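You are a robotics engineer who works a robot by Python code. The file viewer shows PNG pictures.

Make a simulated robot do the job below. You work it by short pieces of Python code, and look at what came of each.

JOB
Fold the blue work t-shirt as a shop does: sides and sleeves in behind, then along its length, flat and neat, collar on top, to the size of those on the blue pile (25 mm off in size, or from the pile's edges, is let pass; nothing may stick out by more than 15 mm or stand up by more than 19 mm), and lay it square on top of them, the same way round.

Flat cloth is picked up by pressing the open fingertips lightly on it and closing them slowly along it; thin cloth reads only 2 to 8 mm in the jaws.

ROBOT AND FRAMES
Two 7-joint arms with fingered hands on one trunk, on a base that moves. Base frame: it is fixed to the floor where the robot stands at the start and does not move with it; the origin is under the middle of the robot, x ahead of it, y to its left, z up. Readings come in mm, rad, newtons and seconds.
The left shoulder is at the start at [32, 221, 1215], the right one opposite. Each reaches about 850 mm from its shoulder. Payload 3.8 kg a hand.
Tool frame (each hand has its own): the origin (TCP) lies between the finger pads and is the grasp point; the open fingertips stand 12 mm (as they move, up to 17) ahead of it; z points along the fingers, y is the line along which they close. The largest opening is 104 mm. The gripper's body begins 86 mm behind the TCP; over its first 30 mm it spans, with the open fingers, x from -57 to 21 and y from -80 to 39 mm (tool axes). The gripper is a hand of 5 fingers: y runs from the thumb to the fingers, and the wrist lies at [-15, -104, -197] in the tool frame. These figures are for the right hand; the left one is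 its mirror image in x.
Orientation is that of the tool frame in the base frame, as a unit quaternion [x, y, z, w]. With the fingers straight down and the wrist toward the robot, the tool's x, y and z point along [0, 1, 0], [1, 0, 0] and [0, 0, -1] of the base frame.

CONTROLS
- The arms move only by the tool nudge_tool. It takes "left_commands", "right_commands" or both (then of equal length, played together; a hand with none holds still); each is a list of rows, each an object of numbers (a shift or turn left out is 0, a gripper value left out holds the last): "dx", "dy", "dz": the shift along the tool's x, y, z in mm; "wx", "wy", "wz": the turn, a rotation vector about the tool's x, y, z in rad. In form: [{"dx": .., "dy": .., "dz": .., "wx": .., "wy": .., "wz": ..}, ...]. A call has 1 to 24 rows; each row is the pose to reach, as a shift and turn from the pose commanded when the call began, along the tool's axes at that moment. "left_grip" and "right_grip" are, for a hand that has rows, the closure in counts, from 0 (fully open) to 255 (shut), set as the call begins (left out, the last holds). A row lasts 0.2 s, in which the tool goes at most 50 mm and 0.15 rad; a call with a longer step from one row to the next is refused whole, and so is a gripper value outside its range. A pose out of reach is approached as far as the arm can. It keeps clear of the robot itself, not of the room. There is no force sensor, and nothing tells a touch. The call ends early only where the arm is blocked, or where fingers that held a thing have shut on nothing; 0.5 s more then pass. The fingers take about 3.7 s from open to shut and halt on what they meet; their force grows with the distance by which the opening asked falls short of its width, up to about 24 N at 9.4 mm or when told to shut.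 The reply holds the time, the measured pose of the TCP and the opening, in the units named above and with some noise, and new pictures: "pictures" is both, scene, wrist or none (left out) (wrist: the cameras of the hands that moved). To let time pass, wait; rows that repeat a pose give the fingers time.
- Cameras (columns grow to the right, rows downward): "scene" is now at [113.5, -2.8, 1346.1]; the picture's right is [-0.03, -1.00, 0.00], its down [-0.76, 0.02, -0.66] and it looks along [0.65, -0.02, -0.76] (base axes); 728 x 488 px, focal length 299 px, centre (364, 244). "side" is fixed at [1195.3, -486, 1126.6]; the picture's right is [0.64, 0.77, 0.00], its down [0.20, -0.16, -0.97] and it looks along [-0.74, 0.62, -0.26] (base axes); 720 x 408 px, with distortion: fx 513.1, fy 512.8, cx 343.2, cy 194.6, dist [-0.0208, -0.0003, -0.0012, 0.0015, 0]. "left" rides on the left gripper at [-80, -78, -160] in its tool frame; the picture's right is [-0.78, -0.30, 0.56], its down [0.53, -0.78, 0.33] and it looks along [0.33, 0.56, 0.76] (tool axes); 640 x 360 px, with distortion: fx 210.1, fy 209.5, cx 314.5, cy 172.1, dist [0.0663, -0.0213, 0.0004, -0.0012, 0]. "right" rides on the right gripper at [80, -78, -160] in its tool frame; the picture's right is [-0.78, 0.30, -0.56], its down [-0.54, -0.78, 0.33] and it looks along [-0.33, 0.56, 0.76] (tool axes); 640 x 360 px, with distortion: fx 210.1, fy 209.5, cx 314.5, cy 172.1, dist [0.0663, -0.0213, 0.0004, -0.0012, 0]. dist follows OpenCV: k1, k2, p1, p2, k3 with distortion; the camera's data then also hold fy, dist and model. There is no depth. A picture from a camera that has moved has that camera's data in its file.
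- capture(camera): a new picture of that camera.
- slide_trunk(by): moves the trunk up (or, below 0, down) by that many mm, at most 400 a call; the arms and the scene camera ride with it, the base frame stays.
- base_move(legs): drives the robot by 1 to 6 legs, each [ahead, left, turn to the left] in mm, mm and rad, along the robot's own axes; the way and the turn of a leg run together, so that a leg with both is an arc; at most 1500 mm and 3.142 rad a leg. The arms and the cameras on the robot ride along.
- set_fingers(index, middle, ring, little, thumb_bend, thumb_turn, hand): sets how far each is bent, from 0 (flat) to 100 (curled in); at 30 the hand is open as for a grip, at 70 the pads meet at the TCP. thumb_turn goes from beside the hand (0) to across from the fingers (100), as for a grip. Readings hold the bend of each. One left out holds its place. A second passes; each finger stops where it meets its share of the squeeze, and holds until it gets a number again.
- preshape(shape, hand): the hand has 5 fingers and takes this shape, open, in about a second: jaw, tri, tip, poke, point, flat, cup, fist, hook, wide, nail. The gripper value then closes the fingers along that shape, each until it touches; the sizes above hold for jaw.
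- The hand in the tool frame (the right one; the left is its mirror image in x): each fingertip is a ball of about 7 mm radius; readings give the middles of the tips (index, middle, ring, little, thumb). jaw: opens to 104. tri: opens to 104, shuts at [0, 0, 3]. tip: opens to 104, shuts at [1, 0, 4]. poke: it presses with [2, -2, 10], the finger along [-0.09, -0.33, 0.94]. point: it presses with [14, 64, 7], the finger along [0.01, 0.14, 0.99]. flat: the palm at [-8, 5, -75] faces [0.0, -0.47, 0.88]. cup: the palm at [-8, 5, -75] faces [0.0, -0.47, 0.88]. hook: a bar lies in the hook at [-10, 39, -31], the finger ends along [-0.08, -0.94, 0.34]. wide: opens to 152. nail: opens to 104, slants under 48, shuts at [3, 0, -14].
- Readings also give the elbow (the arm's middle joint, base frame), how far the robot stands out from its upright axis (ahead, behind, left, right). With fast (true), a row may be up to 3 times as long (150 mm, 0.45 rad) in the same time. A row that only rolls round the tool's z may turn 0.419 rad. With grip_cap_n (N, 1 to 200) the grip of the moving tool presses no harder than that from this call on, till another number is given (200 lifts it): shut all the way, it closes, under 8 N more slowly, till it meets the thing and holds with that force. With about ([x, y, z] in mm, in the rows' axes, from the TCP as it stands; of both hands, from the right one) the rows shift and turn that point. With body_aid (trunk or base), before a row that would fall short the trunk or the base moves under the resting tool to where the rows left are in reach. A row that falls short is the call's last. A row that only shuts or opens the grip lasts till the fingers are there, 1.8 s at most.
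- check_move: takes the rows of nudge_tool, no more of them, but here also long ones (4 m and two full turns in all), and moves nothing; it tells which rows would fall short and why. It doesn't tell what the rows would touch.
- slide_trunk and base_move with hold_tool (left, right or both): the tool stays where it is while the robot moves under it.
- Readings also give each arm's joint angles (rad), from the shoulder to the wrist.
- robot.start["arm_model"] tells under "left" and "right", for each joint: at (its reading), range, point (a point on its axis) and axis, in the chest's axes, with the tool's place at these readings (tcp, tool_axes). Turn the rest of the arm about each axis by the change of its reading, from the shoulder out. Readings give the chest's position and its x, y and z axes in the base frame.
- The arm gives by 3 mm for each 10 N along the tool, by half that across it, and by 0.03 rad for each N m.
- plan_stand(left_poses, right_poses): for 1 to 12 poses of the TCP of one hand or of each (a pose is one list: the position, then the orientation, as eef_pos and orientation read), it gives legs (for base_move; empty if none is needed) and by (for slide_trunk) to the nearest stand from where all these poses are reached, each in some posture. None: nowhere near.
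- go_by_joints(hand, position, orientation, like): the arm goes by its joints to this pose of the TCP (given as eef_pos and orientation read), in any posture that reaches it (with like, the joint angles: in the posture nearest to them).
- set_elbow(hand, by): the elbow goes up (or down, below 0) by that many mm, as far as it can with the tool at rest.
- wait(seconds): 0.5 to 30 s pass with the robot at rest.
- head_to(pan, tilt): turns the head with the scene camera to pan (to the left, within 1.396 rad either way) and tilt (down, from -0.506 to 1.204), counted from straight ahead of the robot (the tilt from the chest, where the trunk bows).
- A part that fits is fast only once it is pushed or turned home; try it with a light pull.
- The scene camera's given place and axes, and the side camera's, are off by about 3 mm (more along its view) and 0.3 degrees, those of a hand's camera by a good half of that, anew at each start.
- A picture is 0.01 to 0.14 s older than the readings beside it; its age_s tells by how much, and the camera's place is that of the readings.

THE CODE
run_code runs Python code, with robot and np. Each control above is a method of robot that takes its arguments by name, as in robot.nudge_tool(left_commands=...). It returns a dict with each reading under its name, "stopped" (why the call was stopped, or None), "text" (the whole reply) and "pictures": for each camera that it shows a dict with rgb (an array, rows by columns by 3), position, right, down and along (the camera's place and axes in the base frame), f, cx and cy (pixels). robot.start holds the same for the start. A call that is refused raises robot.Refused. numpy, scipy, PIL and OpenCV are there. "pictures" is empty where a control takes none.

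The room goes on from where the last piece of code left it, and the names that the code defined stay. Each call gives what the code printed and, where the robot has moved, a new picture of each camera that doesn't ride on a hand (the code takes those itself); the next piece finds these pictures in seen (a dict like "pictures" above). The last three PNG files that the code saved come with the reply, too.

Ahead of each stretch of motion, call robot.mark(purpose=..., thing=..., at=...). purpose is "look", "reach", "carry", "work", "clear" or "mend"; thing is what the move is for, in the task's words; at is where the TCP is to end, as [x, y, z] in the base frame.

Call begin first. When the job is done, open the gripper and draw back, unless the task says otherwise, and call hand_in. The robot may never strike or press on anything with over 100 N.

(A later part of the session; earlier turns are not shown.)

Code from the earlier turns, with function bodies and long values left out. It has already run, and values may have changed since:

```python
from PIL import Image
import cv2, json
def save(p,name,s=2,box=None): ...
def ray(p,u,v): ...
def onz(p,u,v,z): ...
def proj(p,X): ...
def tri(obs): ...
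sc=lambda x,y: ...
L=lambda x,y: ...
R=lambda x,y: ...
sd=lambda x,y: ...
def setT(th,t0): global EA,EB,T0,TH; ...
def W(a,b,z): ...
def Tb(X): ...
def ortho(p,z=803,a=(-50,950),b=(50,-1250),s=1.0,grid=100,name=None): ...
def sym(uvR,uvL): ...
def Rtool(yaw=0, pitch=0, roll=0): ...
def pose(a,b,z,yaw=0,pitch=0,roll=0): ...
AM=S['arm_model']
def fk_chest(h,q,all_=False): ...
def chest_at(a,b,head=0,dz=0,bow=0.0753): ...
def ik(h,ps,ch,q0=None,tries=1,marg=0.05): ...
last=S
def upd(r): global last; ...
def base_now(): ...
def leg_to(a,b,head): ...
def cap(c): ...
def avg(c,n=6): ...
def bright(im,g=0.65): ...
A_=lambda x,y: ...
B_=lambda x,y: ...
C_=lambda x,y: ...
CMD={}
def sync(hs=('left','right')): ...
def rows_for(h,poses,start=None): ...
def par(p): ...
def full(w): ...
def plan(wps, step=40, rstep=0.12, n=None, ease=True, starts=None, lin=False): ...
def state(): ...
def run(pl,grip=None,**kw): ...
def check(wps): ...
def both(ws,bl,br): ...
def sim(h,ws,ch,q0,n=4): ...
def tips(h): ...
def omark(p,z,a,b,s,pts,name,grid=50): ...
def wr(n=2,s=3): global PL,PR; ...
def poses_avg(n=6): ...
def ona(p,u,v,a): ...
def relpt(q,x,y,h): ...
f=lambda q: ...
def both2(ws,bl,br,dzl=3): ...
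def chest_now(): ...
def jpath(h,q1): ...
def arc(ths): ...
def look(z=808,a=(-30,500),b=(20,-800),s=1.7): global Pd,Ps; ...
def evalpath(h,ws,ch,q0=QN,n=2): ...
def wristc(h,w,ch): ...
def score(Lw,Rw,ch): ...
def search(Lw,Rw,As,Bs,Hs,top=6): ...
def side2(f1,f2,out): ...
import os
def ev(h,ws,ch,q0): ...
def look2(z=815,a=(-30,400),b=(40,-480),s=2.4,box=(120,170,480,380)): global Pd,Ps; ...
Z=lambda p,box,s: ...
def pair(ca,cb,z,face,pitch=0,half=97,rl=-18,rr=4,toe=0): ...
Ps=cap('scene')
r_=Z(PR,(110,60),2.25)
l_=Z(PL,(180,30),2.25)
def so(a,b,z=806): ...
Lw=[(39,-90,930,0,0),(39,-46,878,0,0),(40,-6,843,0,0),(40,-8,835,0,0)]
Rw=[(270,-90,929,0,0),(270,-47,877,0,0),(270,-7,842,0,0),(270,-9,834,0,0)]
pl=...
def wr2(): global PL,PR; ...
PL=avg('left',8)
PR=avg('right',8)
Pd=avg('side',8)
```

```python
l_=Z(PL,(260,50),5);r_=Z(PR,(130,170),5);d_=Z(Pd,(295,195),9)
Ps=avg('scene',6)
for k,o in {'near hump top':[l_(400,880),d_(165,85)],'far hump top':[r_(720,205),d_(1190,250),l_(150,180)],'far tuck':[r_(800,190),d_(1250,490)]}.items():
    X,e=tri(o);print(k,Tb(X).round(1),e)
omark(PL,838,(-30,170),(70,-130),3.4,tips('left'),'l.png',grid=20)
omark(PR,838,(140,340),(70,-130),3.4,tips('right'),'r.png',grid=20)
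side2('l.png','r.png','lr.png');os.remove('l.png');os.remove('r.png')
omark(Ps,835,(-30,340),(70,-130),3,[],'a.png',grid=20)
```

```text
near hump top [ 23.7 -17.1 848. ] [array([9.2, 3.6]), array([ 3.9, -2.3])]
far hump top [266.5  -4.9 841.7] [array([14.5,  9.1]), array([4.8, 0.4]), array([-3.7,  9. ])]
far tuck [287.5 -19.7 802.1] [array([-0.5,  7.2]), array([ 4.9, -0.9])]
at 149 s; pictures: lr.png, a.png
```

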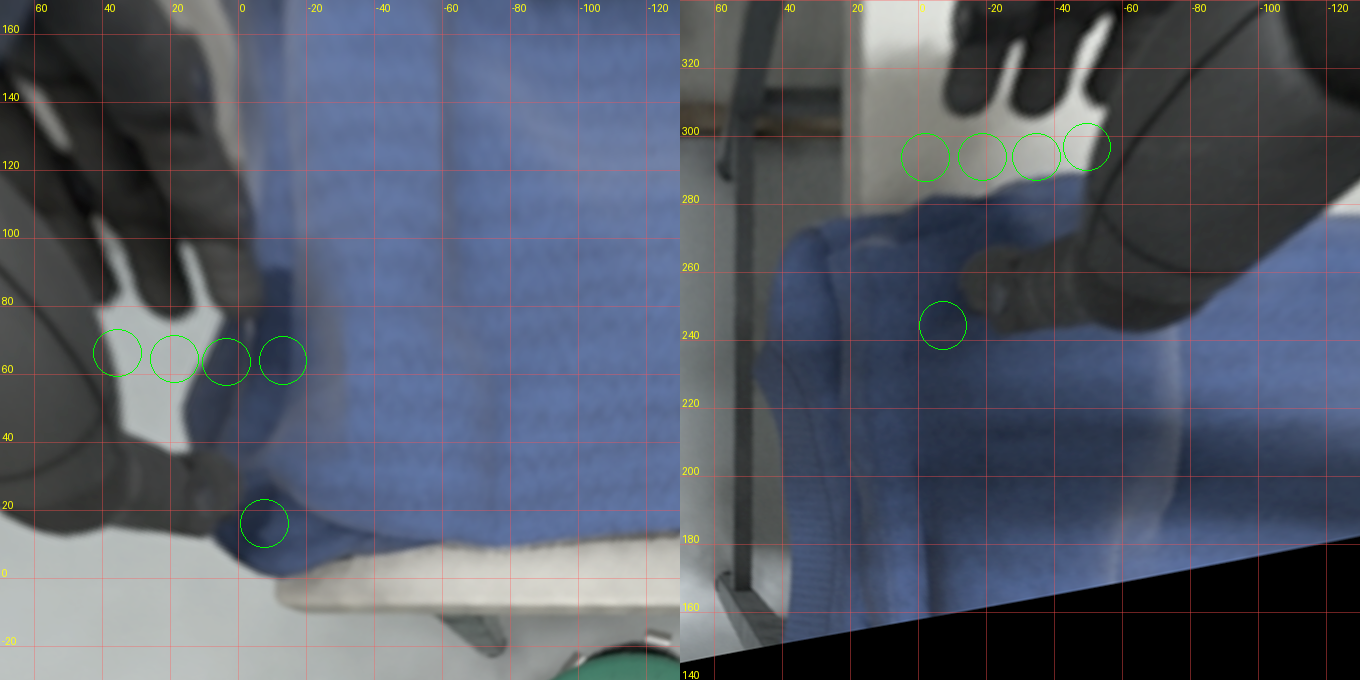

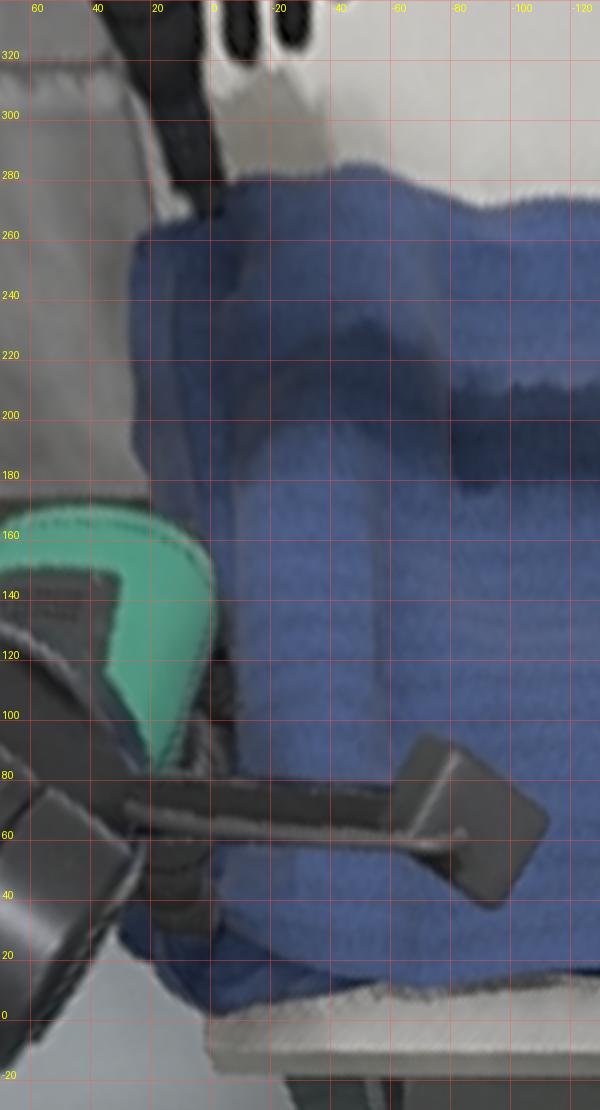

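```python
Lw=[(70,70,880,-35,0),(150,150,815,-80,5)]
check({'left':Lw})
robot.mark(purpose='look',thing='blue work t-shirt, open end',at=list(map(float,W(150,150,815))))
pl=plan({'left':Lw},step=35);print(len(pl['left']))
r=run(pl);state()
PL=avg('left',8)
save(bright(PL['rgb'],.55),'l.png',2.3)
```

```text
left hand would fall short: row 2 (row 2: the arm is stretched; short by 17.0 mm and 0.105 rad; the last pose is in reach with the trunk moved by -150.0 mm; with body_aid the robot looks for a place from which the rows are in reach)
left fingertips at the last pose, as now bent (base frame): [[470.0, 288.0, 812.0], [485.0, 296.0, 812.0], [500.0, 303.0, 816.0], [514.0, 310.0, 829.0], [453.0, 333.0, 809.0]]
14
left meas [139.  142.6 826.  -75.3   4.5   0.1] cmd [150. 150. 815. -80.   5.   0.] gap 32.8 q [ 1.24 -0.21 -1.18  0.25  1.75 -1.43 -1.82] elbow [-162.  133. 1117.]
right meas [269.5  -8.3 875.   -0.   -0.   -0.2] cmd [270.  -9. 875.   0.  -0.   0.] gap 34.7 q [ 0.48  0.7  -0.58  1.92  0.17 -1.72  1.35] elbow [ 117. -343. 1011.]
base [-270.5 -169.    46.1] chest z 1218.8 clock 151.8
at 152 s; pictures: scene, side, l.png
```

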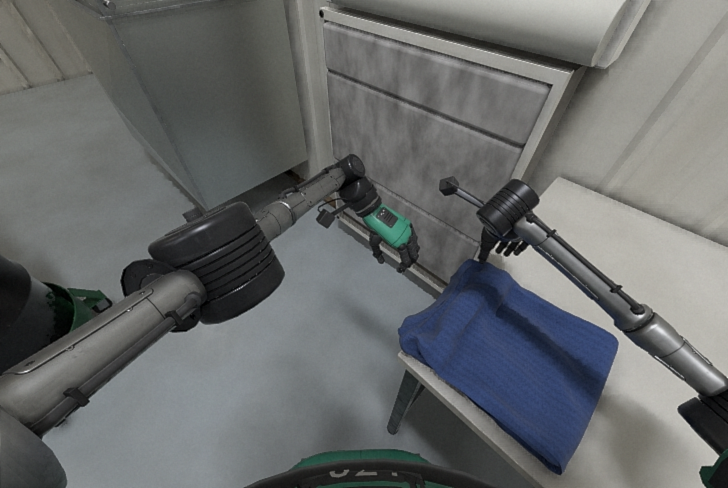

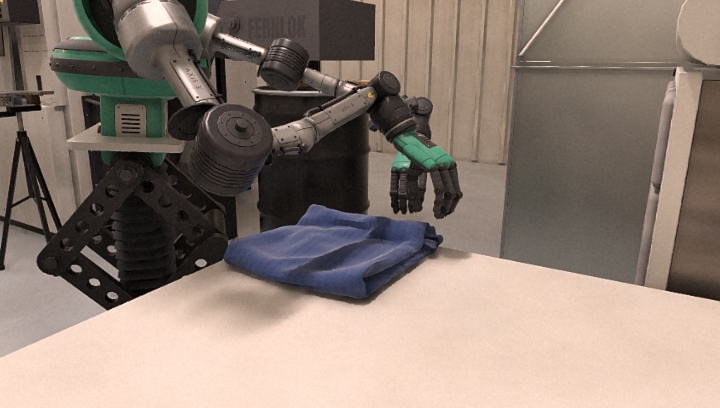

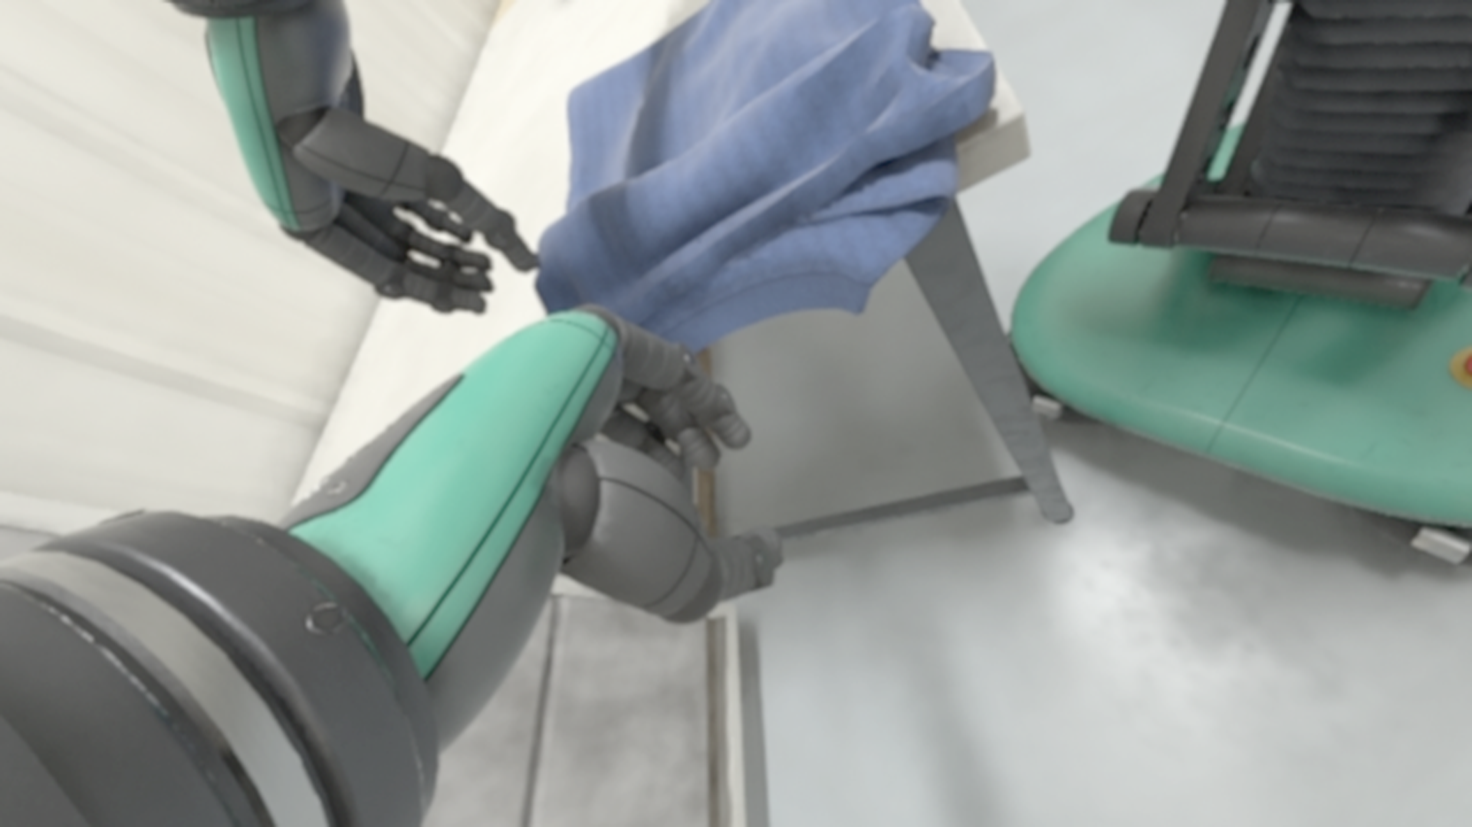

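```python
sync(['left'])
def vview(p,target,f=1400,w=1400,h=800,name=None,g=.55):
    o=np.array(p['position']);al=np.array(target)-o;al/=np.linalg.norm(al)
    rt=np.cross(al,[0,0,1.]);rt/=np.linalg.norm(rt);dn=np.cross(al,rt)
    U,V=np.meshgrid(np.arange(w)-w/2,np.arange(h)-h/2)
    X=o+300*(al+U[...,None]/f*rt+V[...,None]/f*dn)
    uv=proj(p,X.reshape(-1,3)).reshape(h,w,2).astype(np.float32)
    im=cv2.remap(p['rgb'],uv[...,0],uv[...,1],cv2.INTER_CUBIC)
    Image.fromarray(bright(im,g)).save(name)
    return dict(position=o,right=rt,down=dn,along=al,f=f,cx=w/2,cy=h/2)
print(Tb(PL['position']))
VL=vview(PL,W(140,0,815),f=1300,name='l.png',g=.7)
Ps=avg('scene',8)
VS=vview(Ps,W(140,0,815),f=2400,w=1200,h=900,name='a.png')
```

```text
[ 40.08989268 209.4634109  979.7       ]
at 152 s; pictures: l.png, a.png
```

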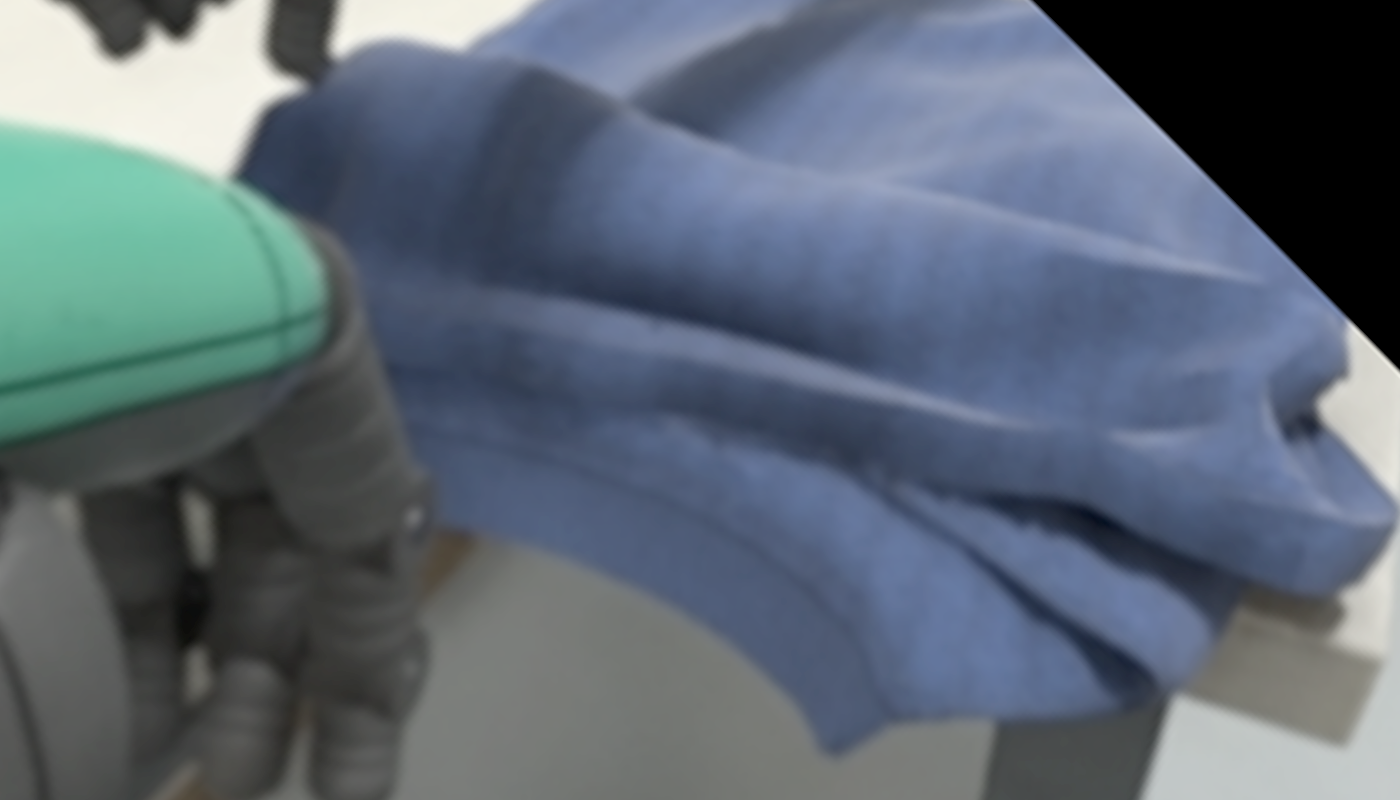

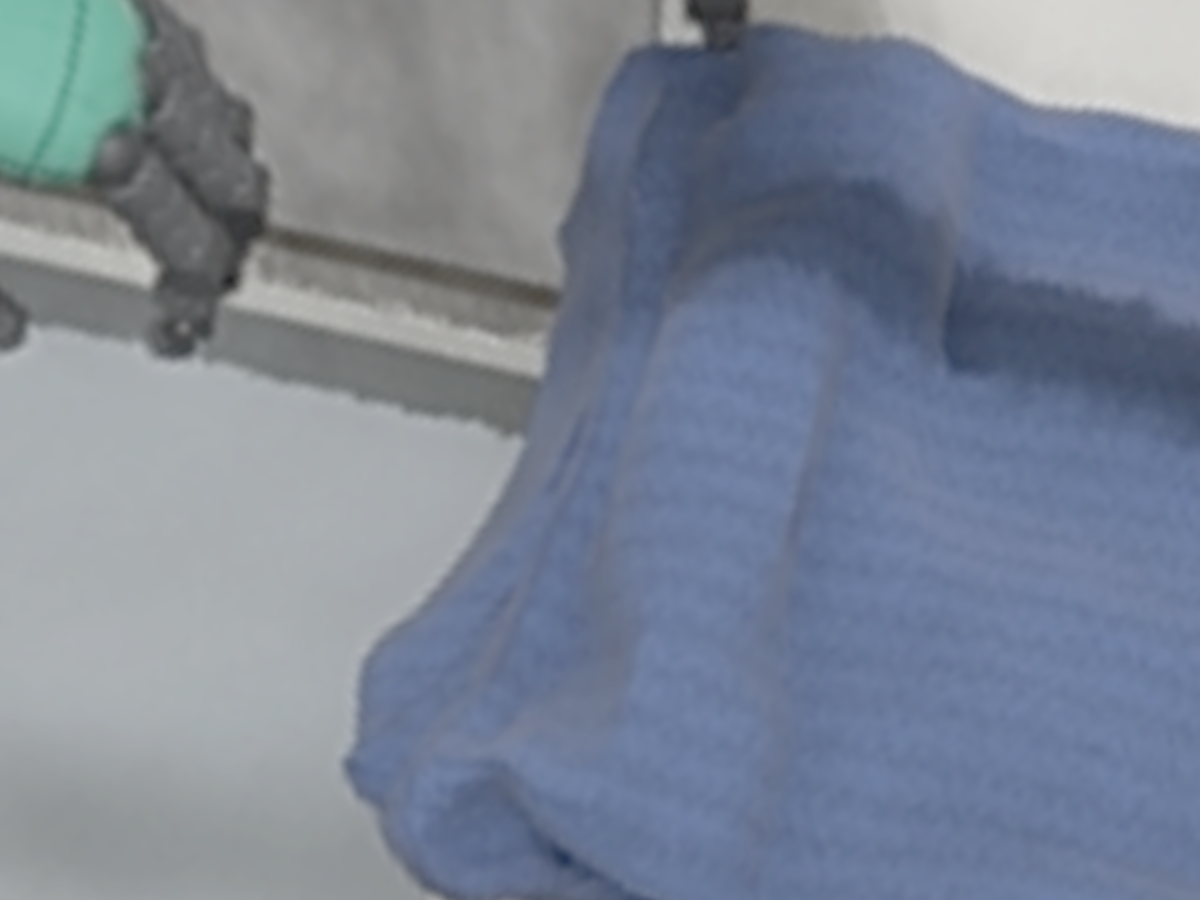

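```python
state()
```

```text
left meas [139.  142.6 826.  -75.3   4.5   0.1] cmd [139.  142.6 826.  -75.3   4.5   0.1] gap 32.8 q [ 1.24 -0.21 -1.18  0.25  1.75 -1.43 -1.82] elbow [-162.  133. 1117.]
right meas [269.5  -8.3 875.   -0.   -0.   -0.2] cmd [270.  -9. 875.   0.  -0.   0.] gap 34.7 q [ 0.48  0.7  -0.58  1.92  0.17 -1.72  1.35] elbow [ 117. -343. 1011.]
base [-270.5 -169.    46.1] chest z 1218.8 clock 151.8
at 152 s; pictures: none, as the robot has not moved
```

```python
look2(z=820,a=(-60,400),b=(120,-380),s=2.2)
wr2()
```

```text
at 152 s; pictures: c.png, a.png, wr.png
```

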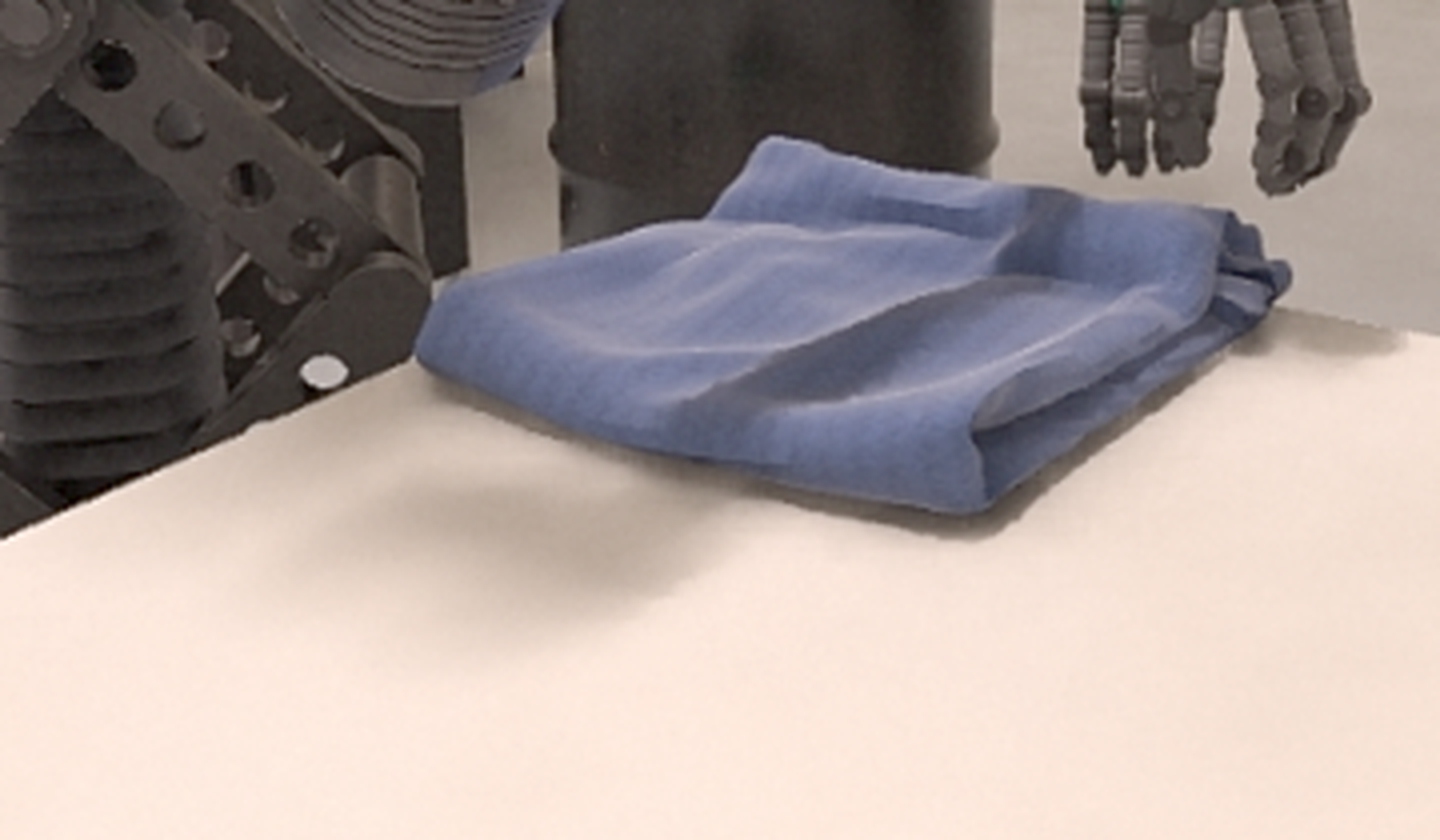

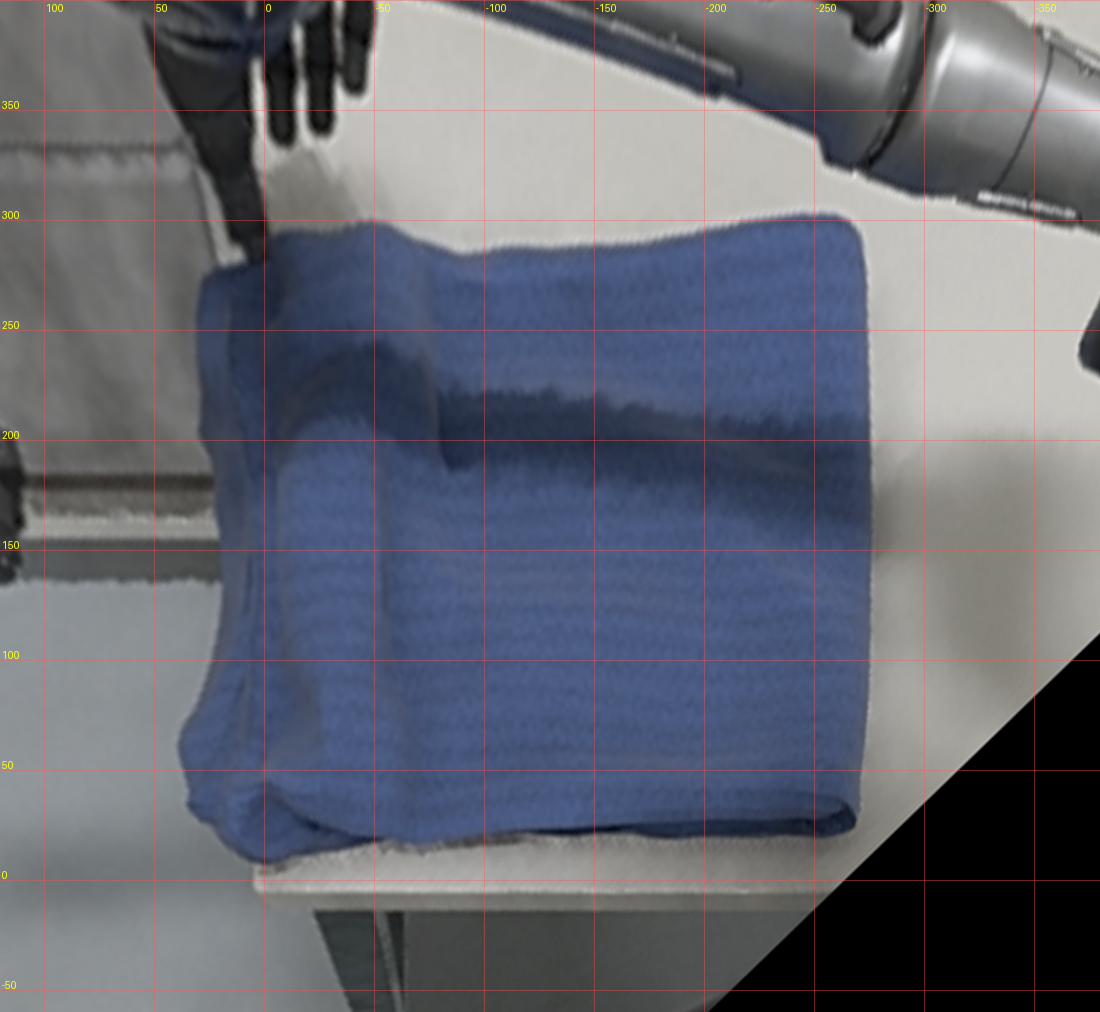

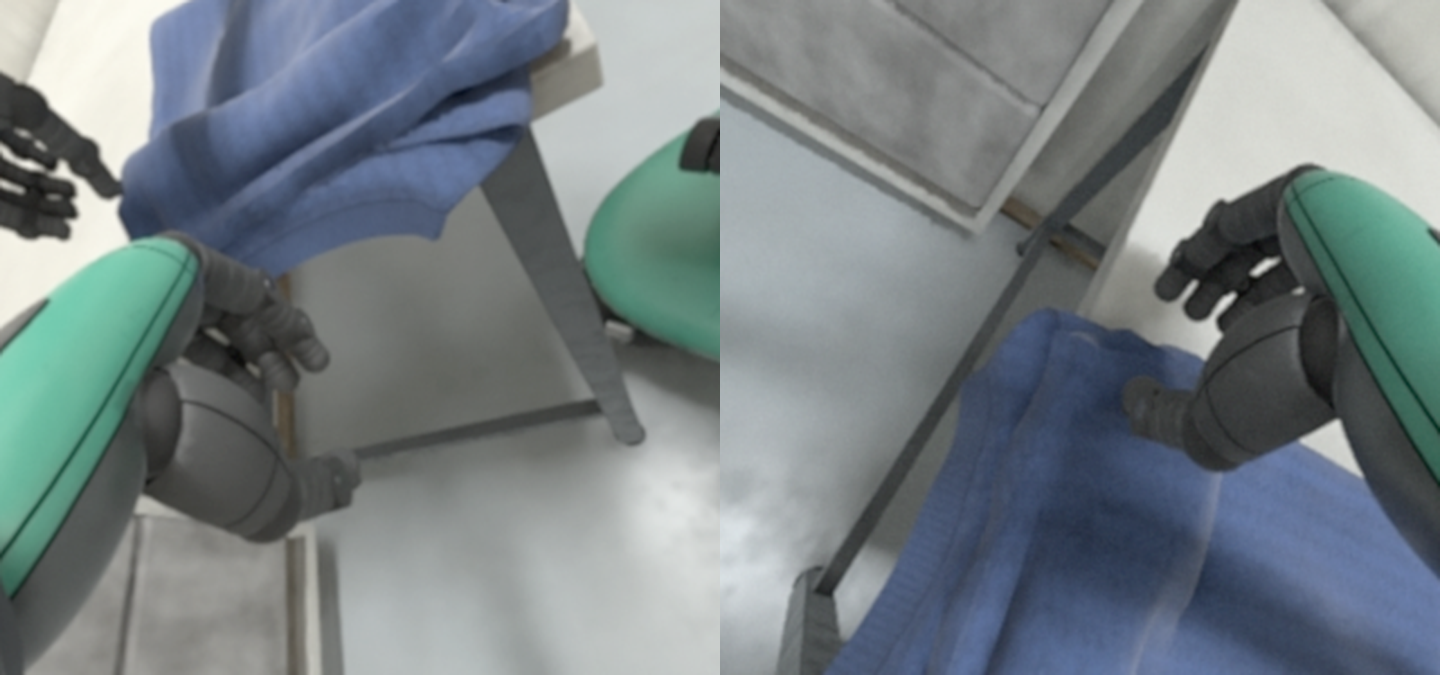

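```python
PL=avg('left',8)
save(bright(PL['rgb'],.6),'l.png',2.2)
V=vview(PL,W(150,0,815),f=1100,w=1400,h=700,name='v.png')
print(Tb(PL['position']))
Pd=avg('side',8);save(bright(Pd['rgb'],.55),'c.png',9,(280,190,450,290))
```

```text
[ 40.08989268 209.4634109  979.7       ]
at 152 s; pictures: l.png, v.png, c.png
```

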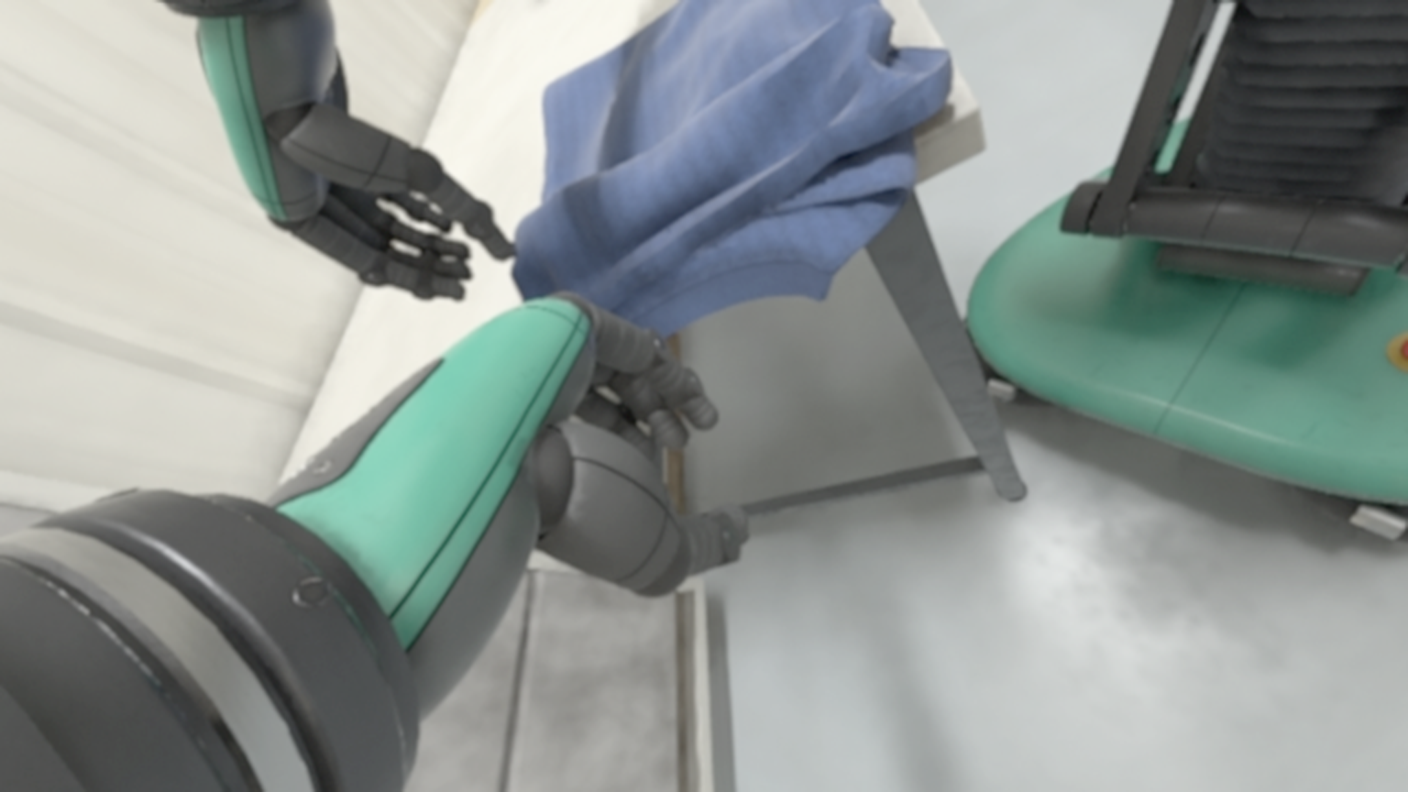

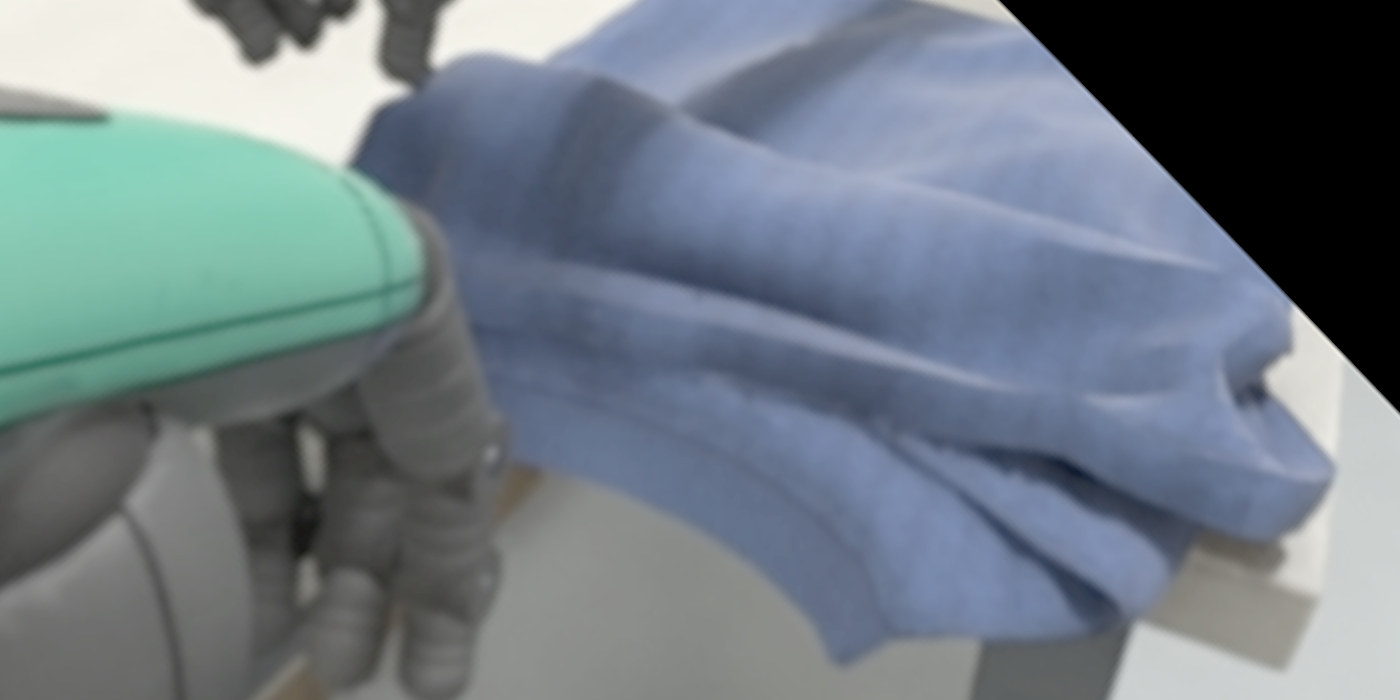

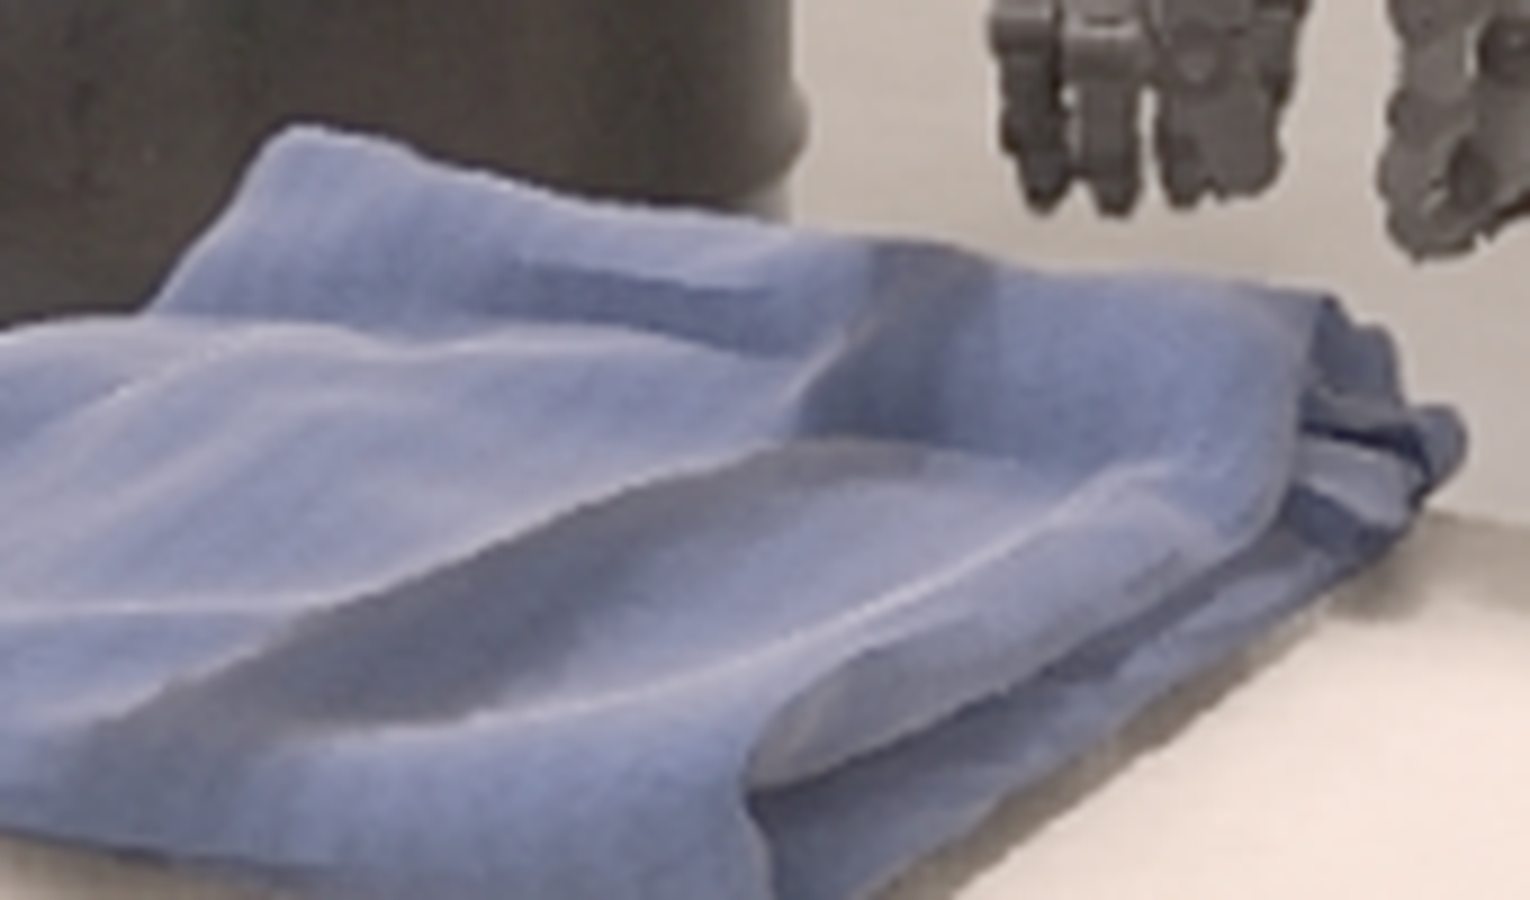

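```python
Ps=avg('scene',10);PR=avg('right',8)
S1=vview(Ps,W(50,0,825),f=3600,w=700,h=700,name='s1.png')
V1=vview(PL,W(50,0,825),f=1700,w=700,h=700,name='v1.png')
side2('s1.png','v1.png','n.png')
R1=vview(PR,W(260,0,825),f=1200,w=700,h=700,name='r1.png')
D1=vview(Pd,W(260,0,825),f=6000,w=700,h=700,name='d1.png')
side2('r1.png','d1.png','f.png')
print(Tb(Ps['position']),Tb(PR['position']),Tb(Pd['position']))
```

```text
[-190.15500047  -91.41294108 1347.5       ] [ 193.21160606   72.0192008  1034.4       ] [ 598.92672335 -833.89212135 1126.6       ]
at 152 s; pictures: r1.png, d1.png, f.png
```

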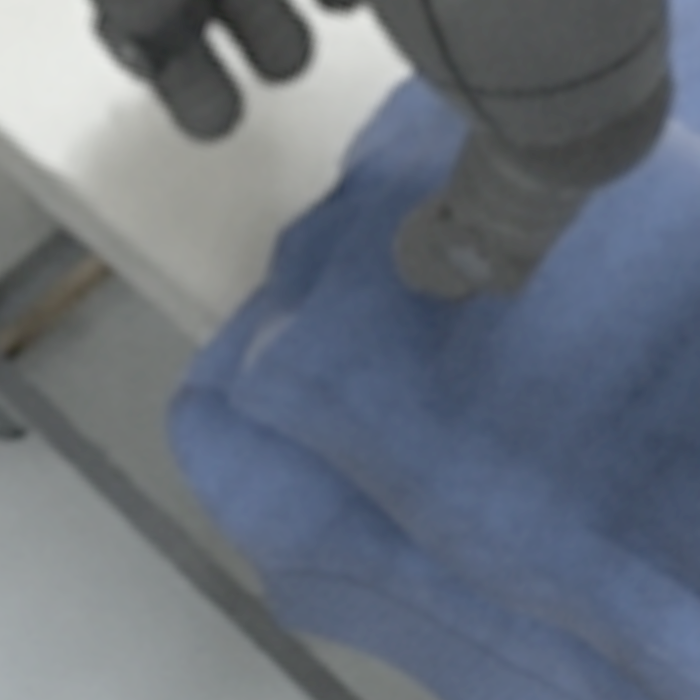

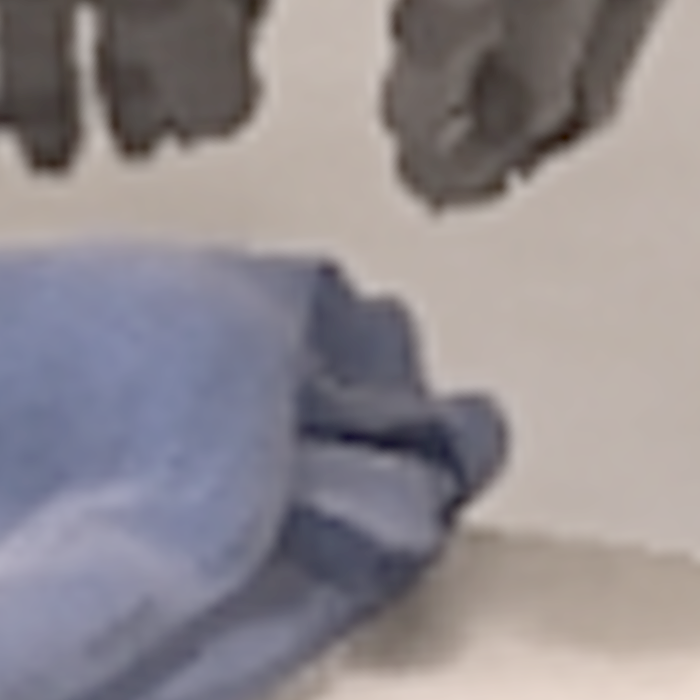

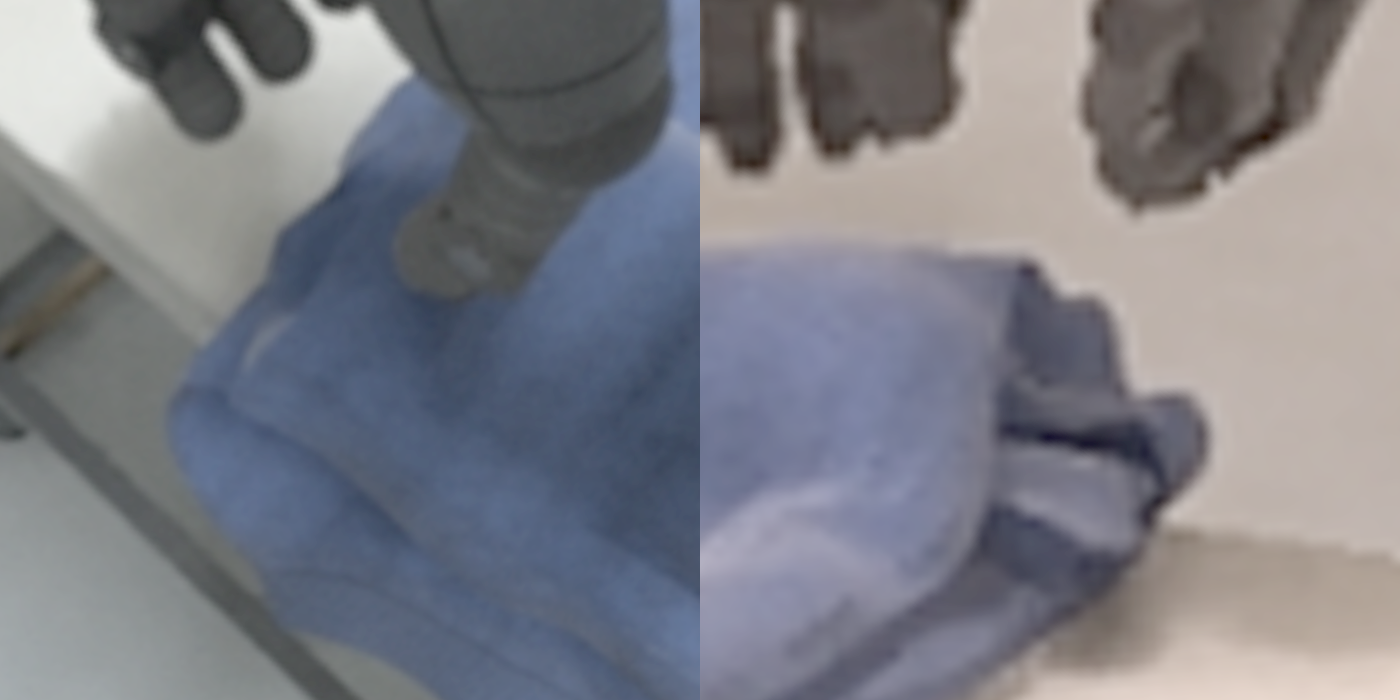

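View n.png

```text
The path n.png is not an absolute path, it should start with `/`. Maybe you meant /n.png?
```

```python
side2('s1.png','v1.png','n2.png')
import os;print(os.getcwd())
```

```text
/workdir/runs/start0
at 152 s; pictures: n2.png
```

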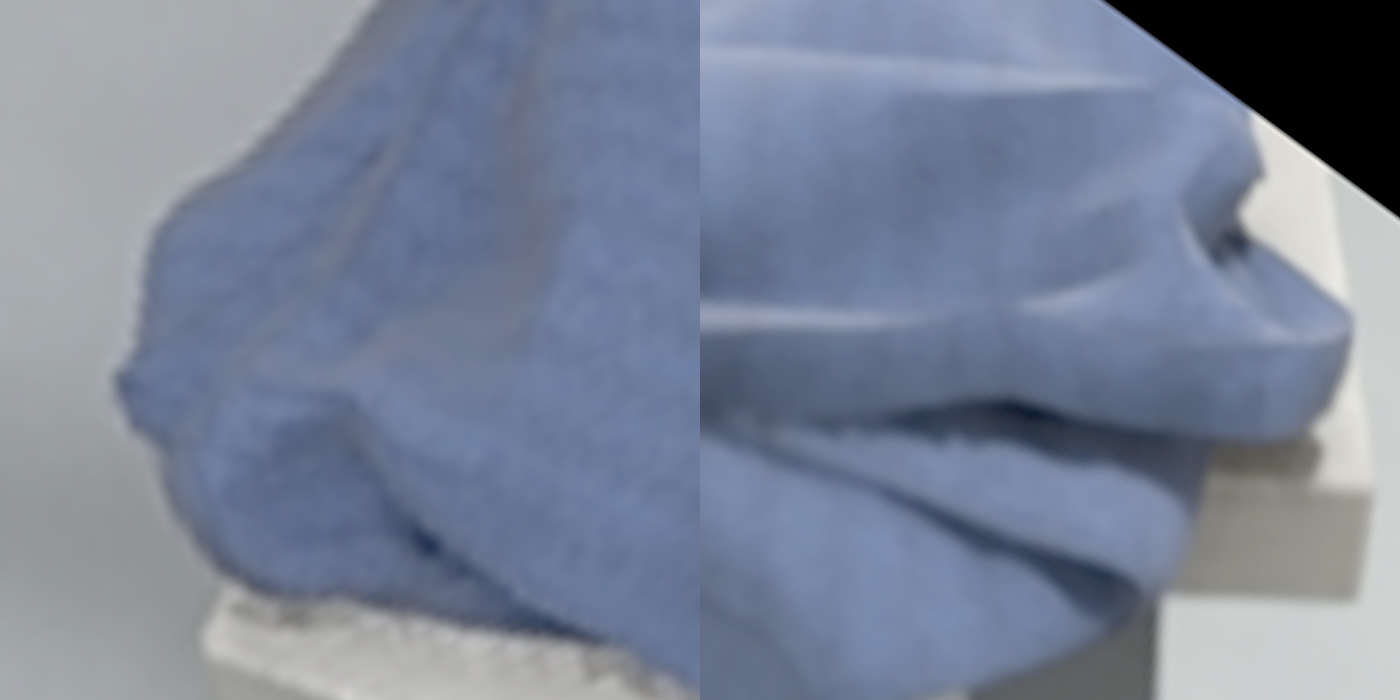

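```python
for nm,o in [('notch',[(S1,350,400),(V1,478,205)]),('bulge',[(S1,280,590),(V1,650,325)]),('tablecorner',[(S1,200,645),(V1,672,490)]),('edge',[(S1,420,515),(V1,560,170)]),('dark',[(S1,425,540),(V1,535,240)]),
             ('farpeak',[(R1,375,225),(D1,325,262)]),('farledge',[(R1,243,385),(D1,412,310)]),('farsh',[(R1,175,400),(D1,500,420)]),('fartuck',[(R1,280,235),(D1,400,570)])]:
    X,res=tri(o);print(nm,Tb(X).round(1),res)
print(tips('right').round(1))
```

```text
notch [ 31.5  -6.9 847.4] [array([-0.7,  1.1]), array([-1.2, -0.6])]
bulge [  4.9  -4.9 828.2] [array([-3.5,  4.2]), array([-5. , -2.5])]
tablecorner [  0.1   7.4 805.5] [array([-2.9,  3.1]), array([-3.9, -2. ])]
edge [ 18.4 -23.2 844.3] [array([-1.3,  1.8]), array([-1.9, -1. ])]
dark [ 21.  -23.7 830.6] [array([ 0.8, -1.1]), array([1.1, 0.6])]
farpeak [264.9 -15.6 845.3] [array([13.3,  4.8]), array([16.5, -2.8])]
farledge [266.2  18.8 827.4] [array([14.7,  5.5]), array([17.9, -4.1])]
farsh [279.9  25.5 808.8] [array([18.1,  6.9]), array([23.2, -6.5])]
fartuck [288.1 -21.7 802. ] [array([43.9, 16.4]), array([ 65.3, -15.9])]
[[293.   -2.4 871.1]
 [293.2 -19.2 870.9]
 [293.2 -35.1 873.2]
 [296.2 -50.  887.3]
 [243.7  -7.6 872.4]]
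at 152 s; pictures: none, as the robot has not moved
```

```python
wl=[(115,118,868,-58,3),(62,35,884,-18,0),(31,-18,872,0,0)]
wr_=[(268,-11,875,0,0),(265,-14,874,0,0),(263,-16,870,0,0)]
check({'left':wl+[(31,-18,836,0,0),(30,0,886,0,0,20),(30,-35,838,0,0,0)],'right':wr_+[(263,-16,833,0,0),(265,0,884,0,0,20),(265,-35,838,0,0,0)]})
q=sim('left',[par(CMD['left'])]+wl+[(31,-18,836,0,0),(30,0,886,0,0,20),(30,-35,838,0,0,0)],chest_now(),last['left_joint angles'])
q=sim('right',[par(CMD['right'])]+wr_+[(263,-16,833,0,0),(265,0,884,0,0,20),(265,-35,838,0,0,0)],chest_now(),last['right_joint angles'])
print(np.round(AM['left']['range'],2).tolist())
```

```text
every row is in reach
left fingertips at the last pose, as now bent (base frame): [[431.0, 99.0, 833.0], [426.0, 115.0, 833.0], [422.0, 131.0, 837.0], [419.0, 147.0, 849.0], [385.0, 90.0, 834.0]]
right fingertips at the last pose, as now bent (base frame): [[652.0, 184.0, 834.0], [656.0, 168.0, 834.0], [662.0, 153.0, 837.0], [668.0, 139.0, 850.0], [607.0, 164.0, 835.0]]
   [138.97851428 142.63429661 826.         -75.34236809   4.45625641   0.12767757] 0.1 [ 1.25 -0.24 -1.18  0.19  1.75 -1.43 -1.84]
   [115. 118. 868. -58.   3.   0.] 51.4 [ 1.3  -0.34 -0.22  0.08  0.82 -1.49 -1.6 ]
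   [ 62.  35. 884. -18.   0.   0.] 104.8 [ 1.24  0.47 -1.57  1.92  0.91 -0.92  0.44]
   [ 31. -18. 872.   0.   0.   0.] 0.0 [ 1.1   0.39 -1.59  2.08  0.5  -1.22  0.97]
   [ 31. -18. 836.   0.   0.   0.] 0.0 [ 1.05  0.38 -1.64  2.02  0.42 -1.15  0.97]
   [ 30.   0. 886.   0.   0.  20.] 0.0 [ 1.18  0.24 -1.69  2.08  0.34 -1.53  0.94]
   [ 30. -35. 838.   0.   0.   0.] 0.0 [ 1.03  0.34 -1.65  2.02  0.4  -1.19  1.  ]
   [270.  -9. 875.   0.  -0.   0.] 0.0 [ 0.47  0.71 -0.57  1.93  0.18 -1.72  1.35]
   [268. -11. 875.   0.   0.   0.] 0.0 [ 0.46  0.71 -0.57  1.94  0.18 -1.72  1.36]
   [265. -14. 874.   0.   0.   0.] 0.0 [ 0.45  0.72 -0.57  1.95  0.18 -1.72  1.36]
   [263. -16. 870.   0.   0.   0.] 0.0 [ 0.44  0.72 -0.57  1.96  0.17 -1.71  1.37]
   [263. -16. 833.   0.   0.   0.] 0.0 [ 0.4   0.71 -0.6   1.89  0.13 -1.63  1.4 ]
   [265.   0. 884.   0.   0.  20.] 0.0 [ 0.23  0.81 -0.39  2.08  0.22 -1.39  1.55]
   [265. -35. 838.   0.   0.   0.] 0.0 [ 0.35  0.76 -0.56  1.95  0.15 -1.62  1.4 ]
[[-1.15, 2.97], [-0.4, 2.57], [-2.57, 2.57], [0.03, 2.51], [-2.86, 2.86], [-2.01, 2.01], [-3.0, 3.0]]
at 152 s; pictures: scene, side
```

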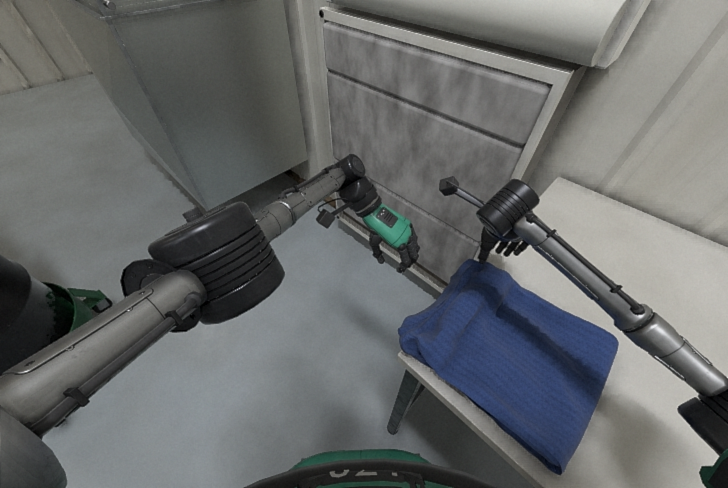

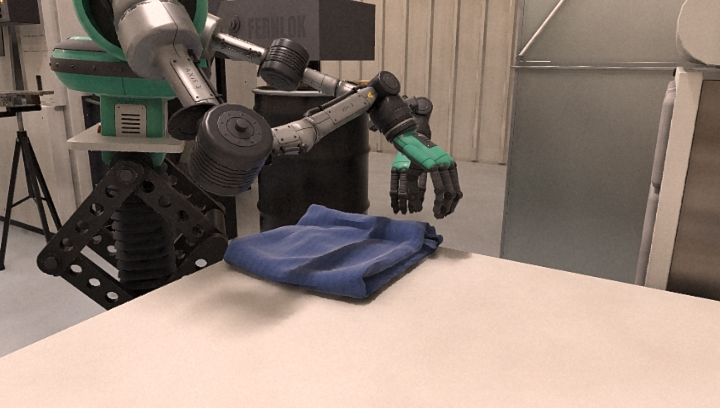

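```python
robot.mark(purpose='mend',thing='tucked-under hem of the blue t-shirt',at=list(map(float,W(31,-18,836))))
r=run(plan({'left':wl,'right':wr_},step=35,rstep=0.11))
state();wr2();print(tips('left').round(0),tips('right').round(0))
```

```text
left meas [ 31.6 -18.6 871.7   0.1   0.1   0.3] cmd [ 31. -18. 872.   0.  -0.   0.] gap 32.8 q [ 0.9   0.37 -1.43  2.08  0.42 -1.3   0.81] elbow [-318.  211. 1027.]
right meas [263.4 -15.7 870.1  -0.   -0.   -0.2] cmd [263. -16. 870.   0.  -0.   0.] gap 34.7 q [ 0.44  0.72 -0.57  1.95  0.17 -1.72  1.37] elbow [ 114. -351. 1010.]
base [-270.5 -169.    46.1] chest z 1218.7 clock 155.1
[[ 55. -24. 867.]
 [ 55.  -7. 868.]
 [ 56.   8. 873.]
 [ 57.  25. 883.]
 [  7. -19. 869.]] [[287. -10. 866.]
 [287. -27. 866.]
 [287. -42. 868.]
 [290. -57. 882.]
 [238. -15. 868.]]
at 155 s; pictures: scene, side, wr.png
```

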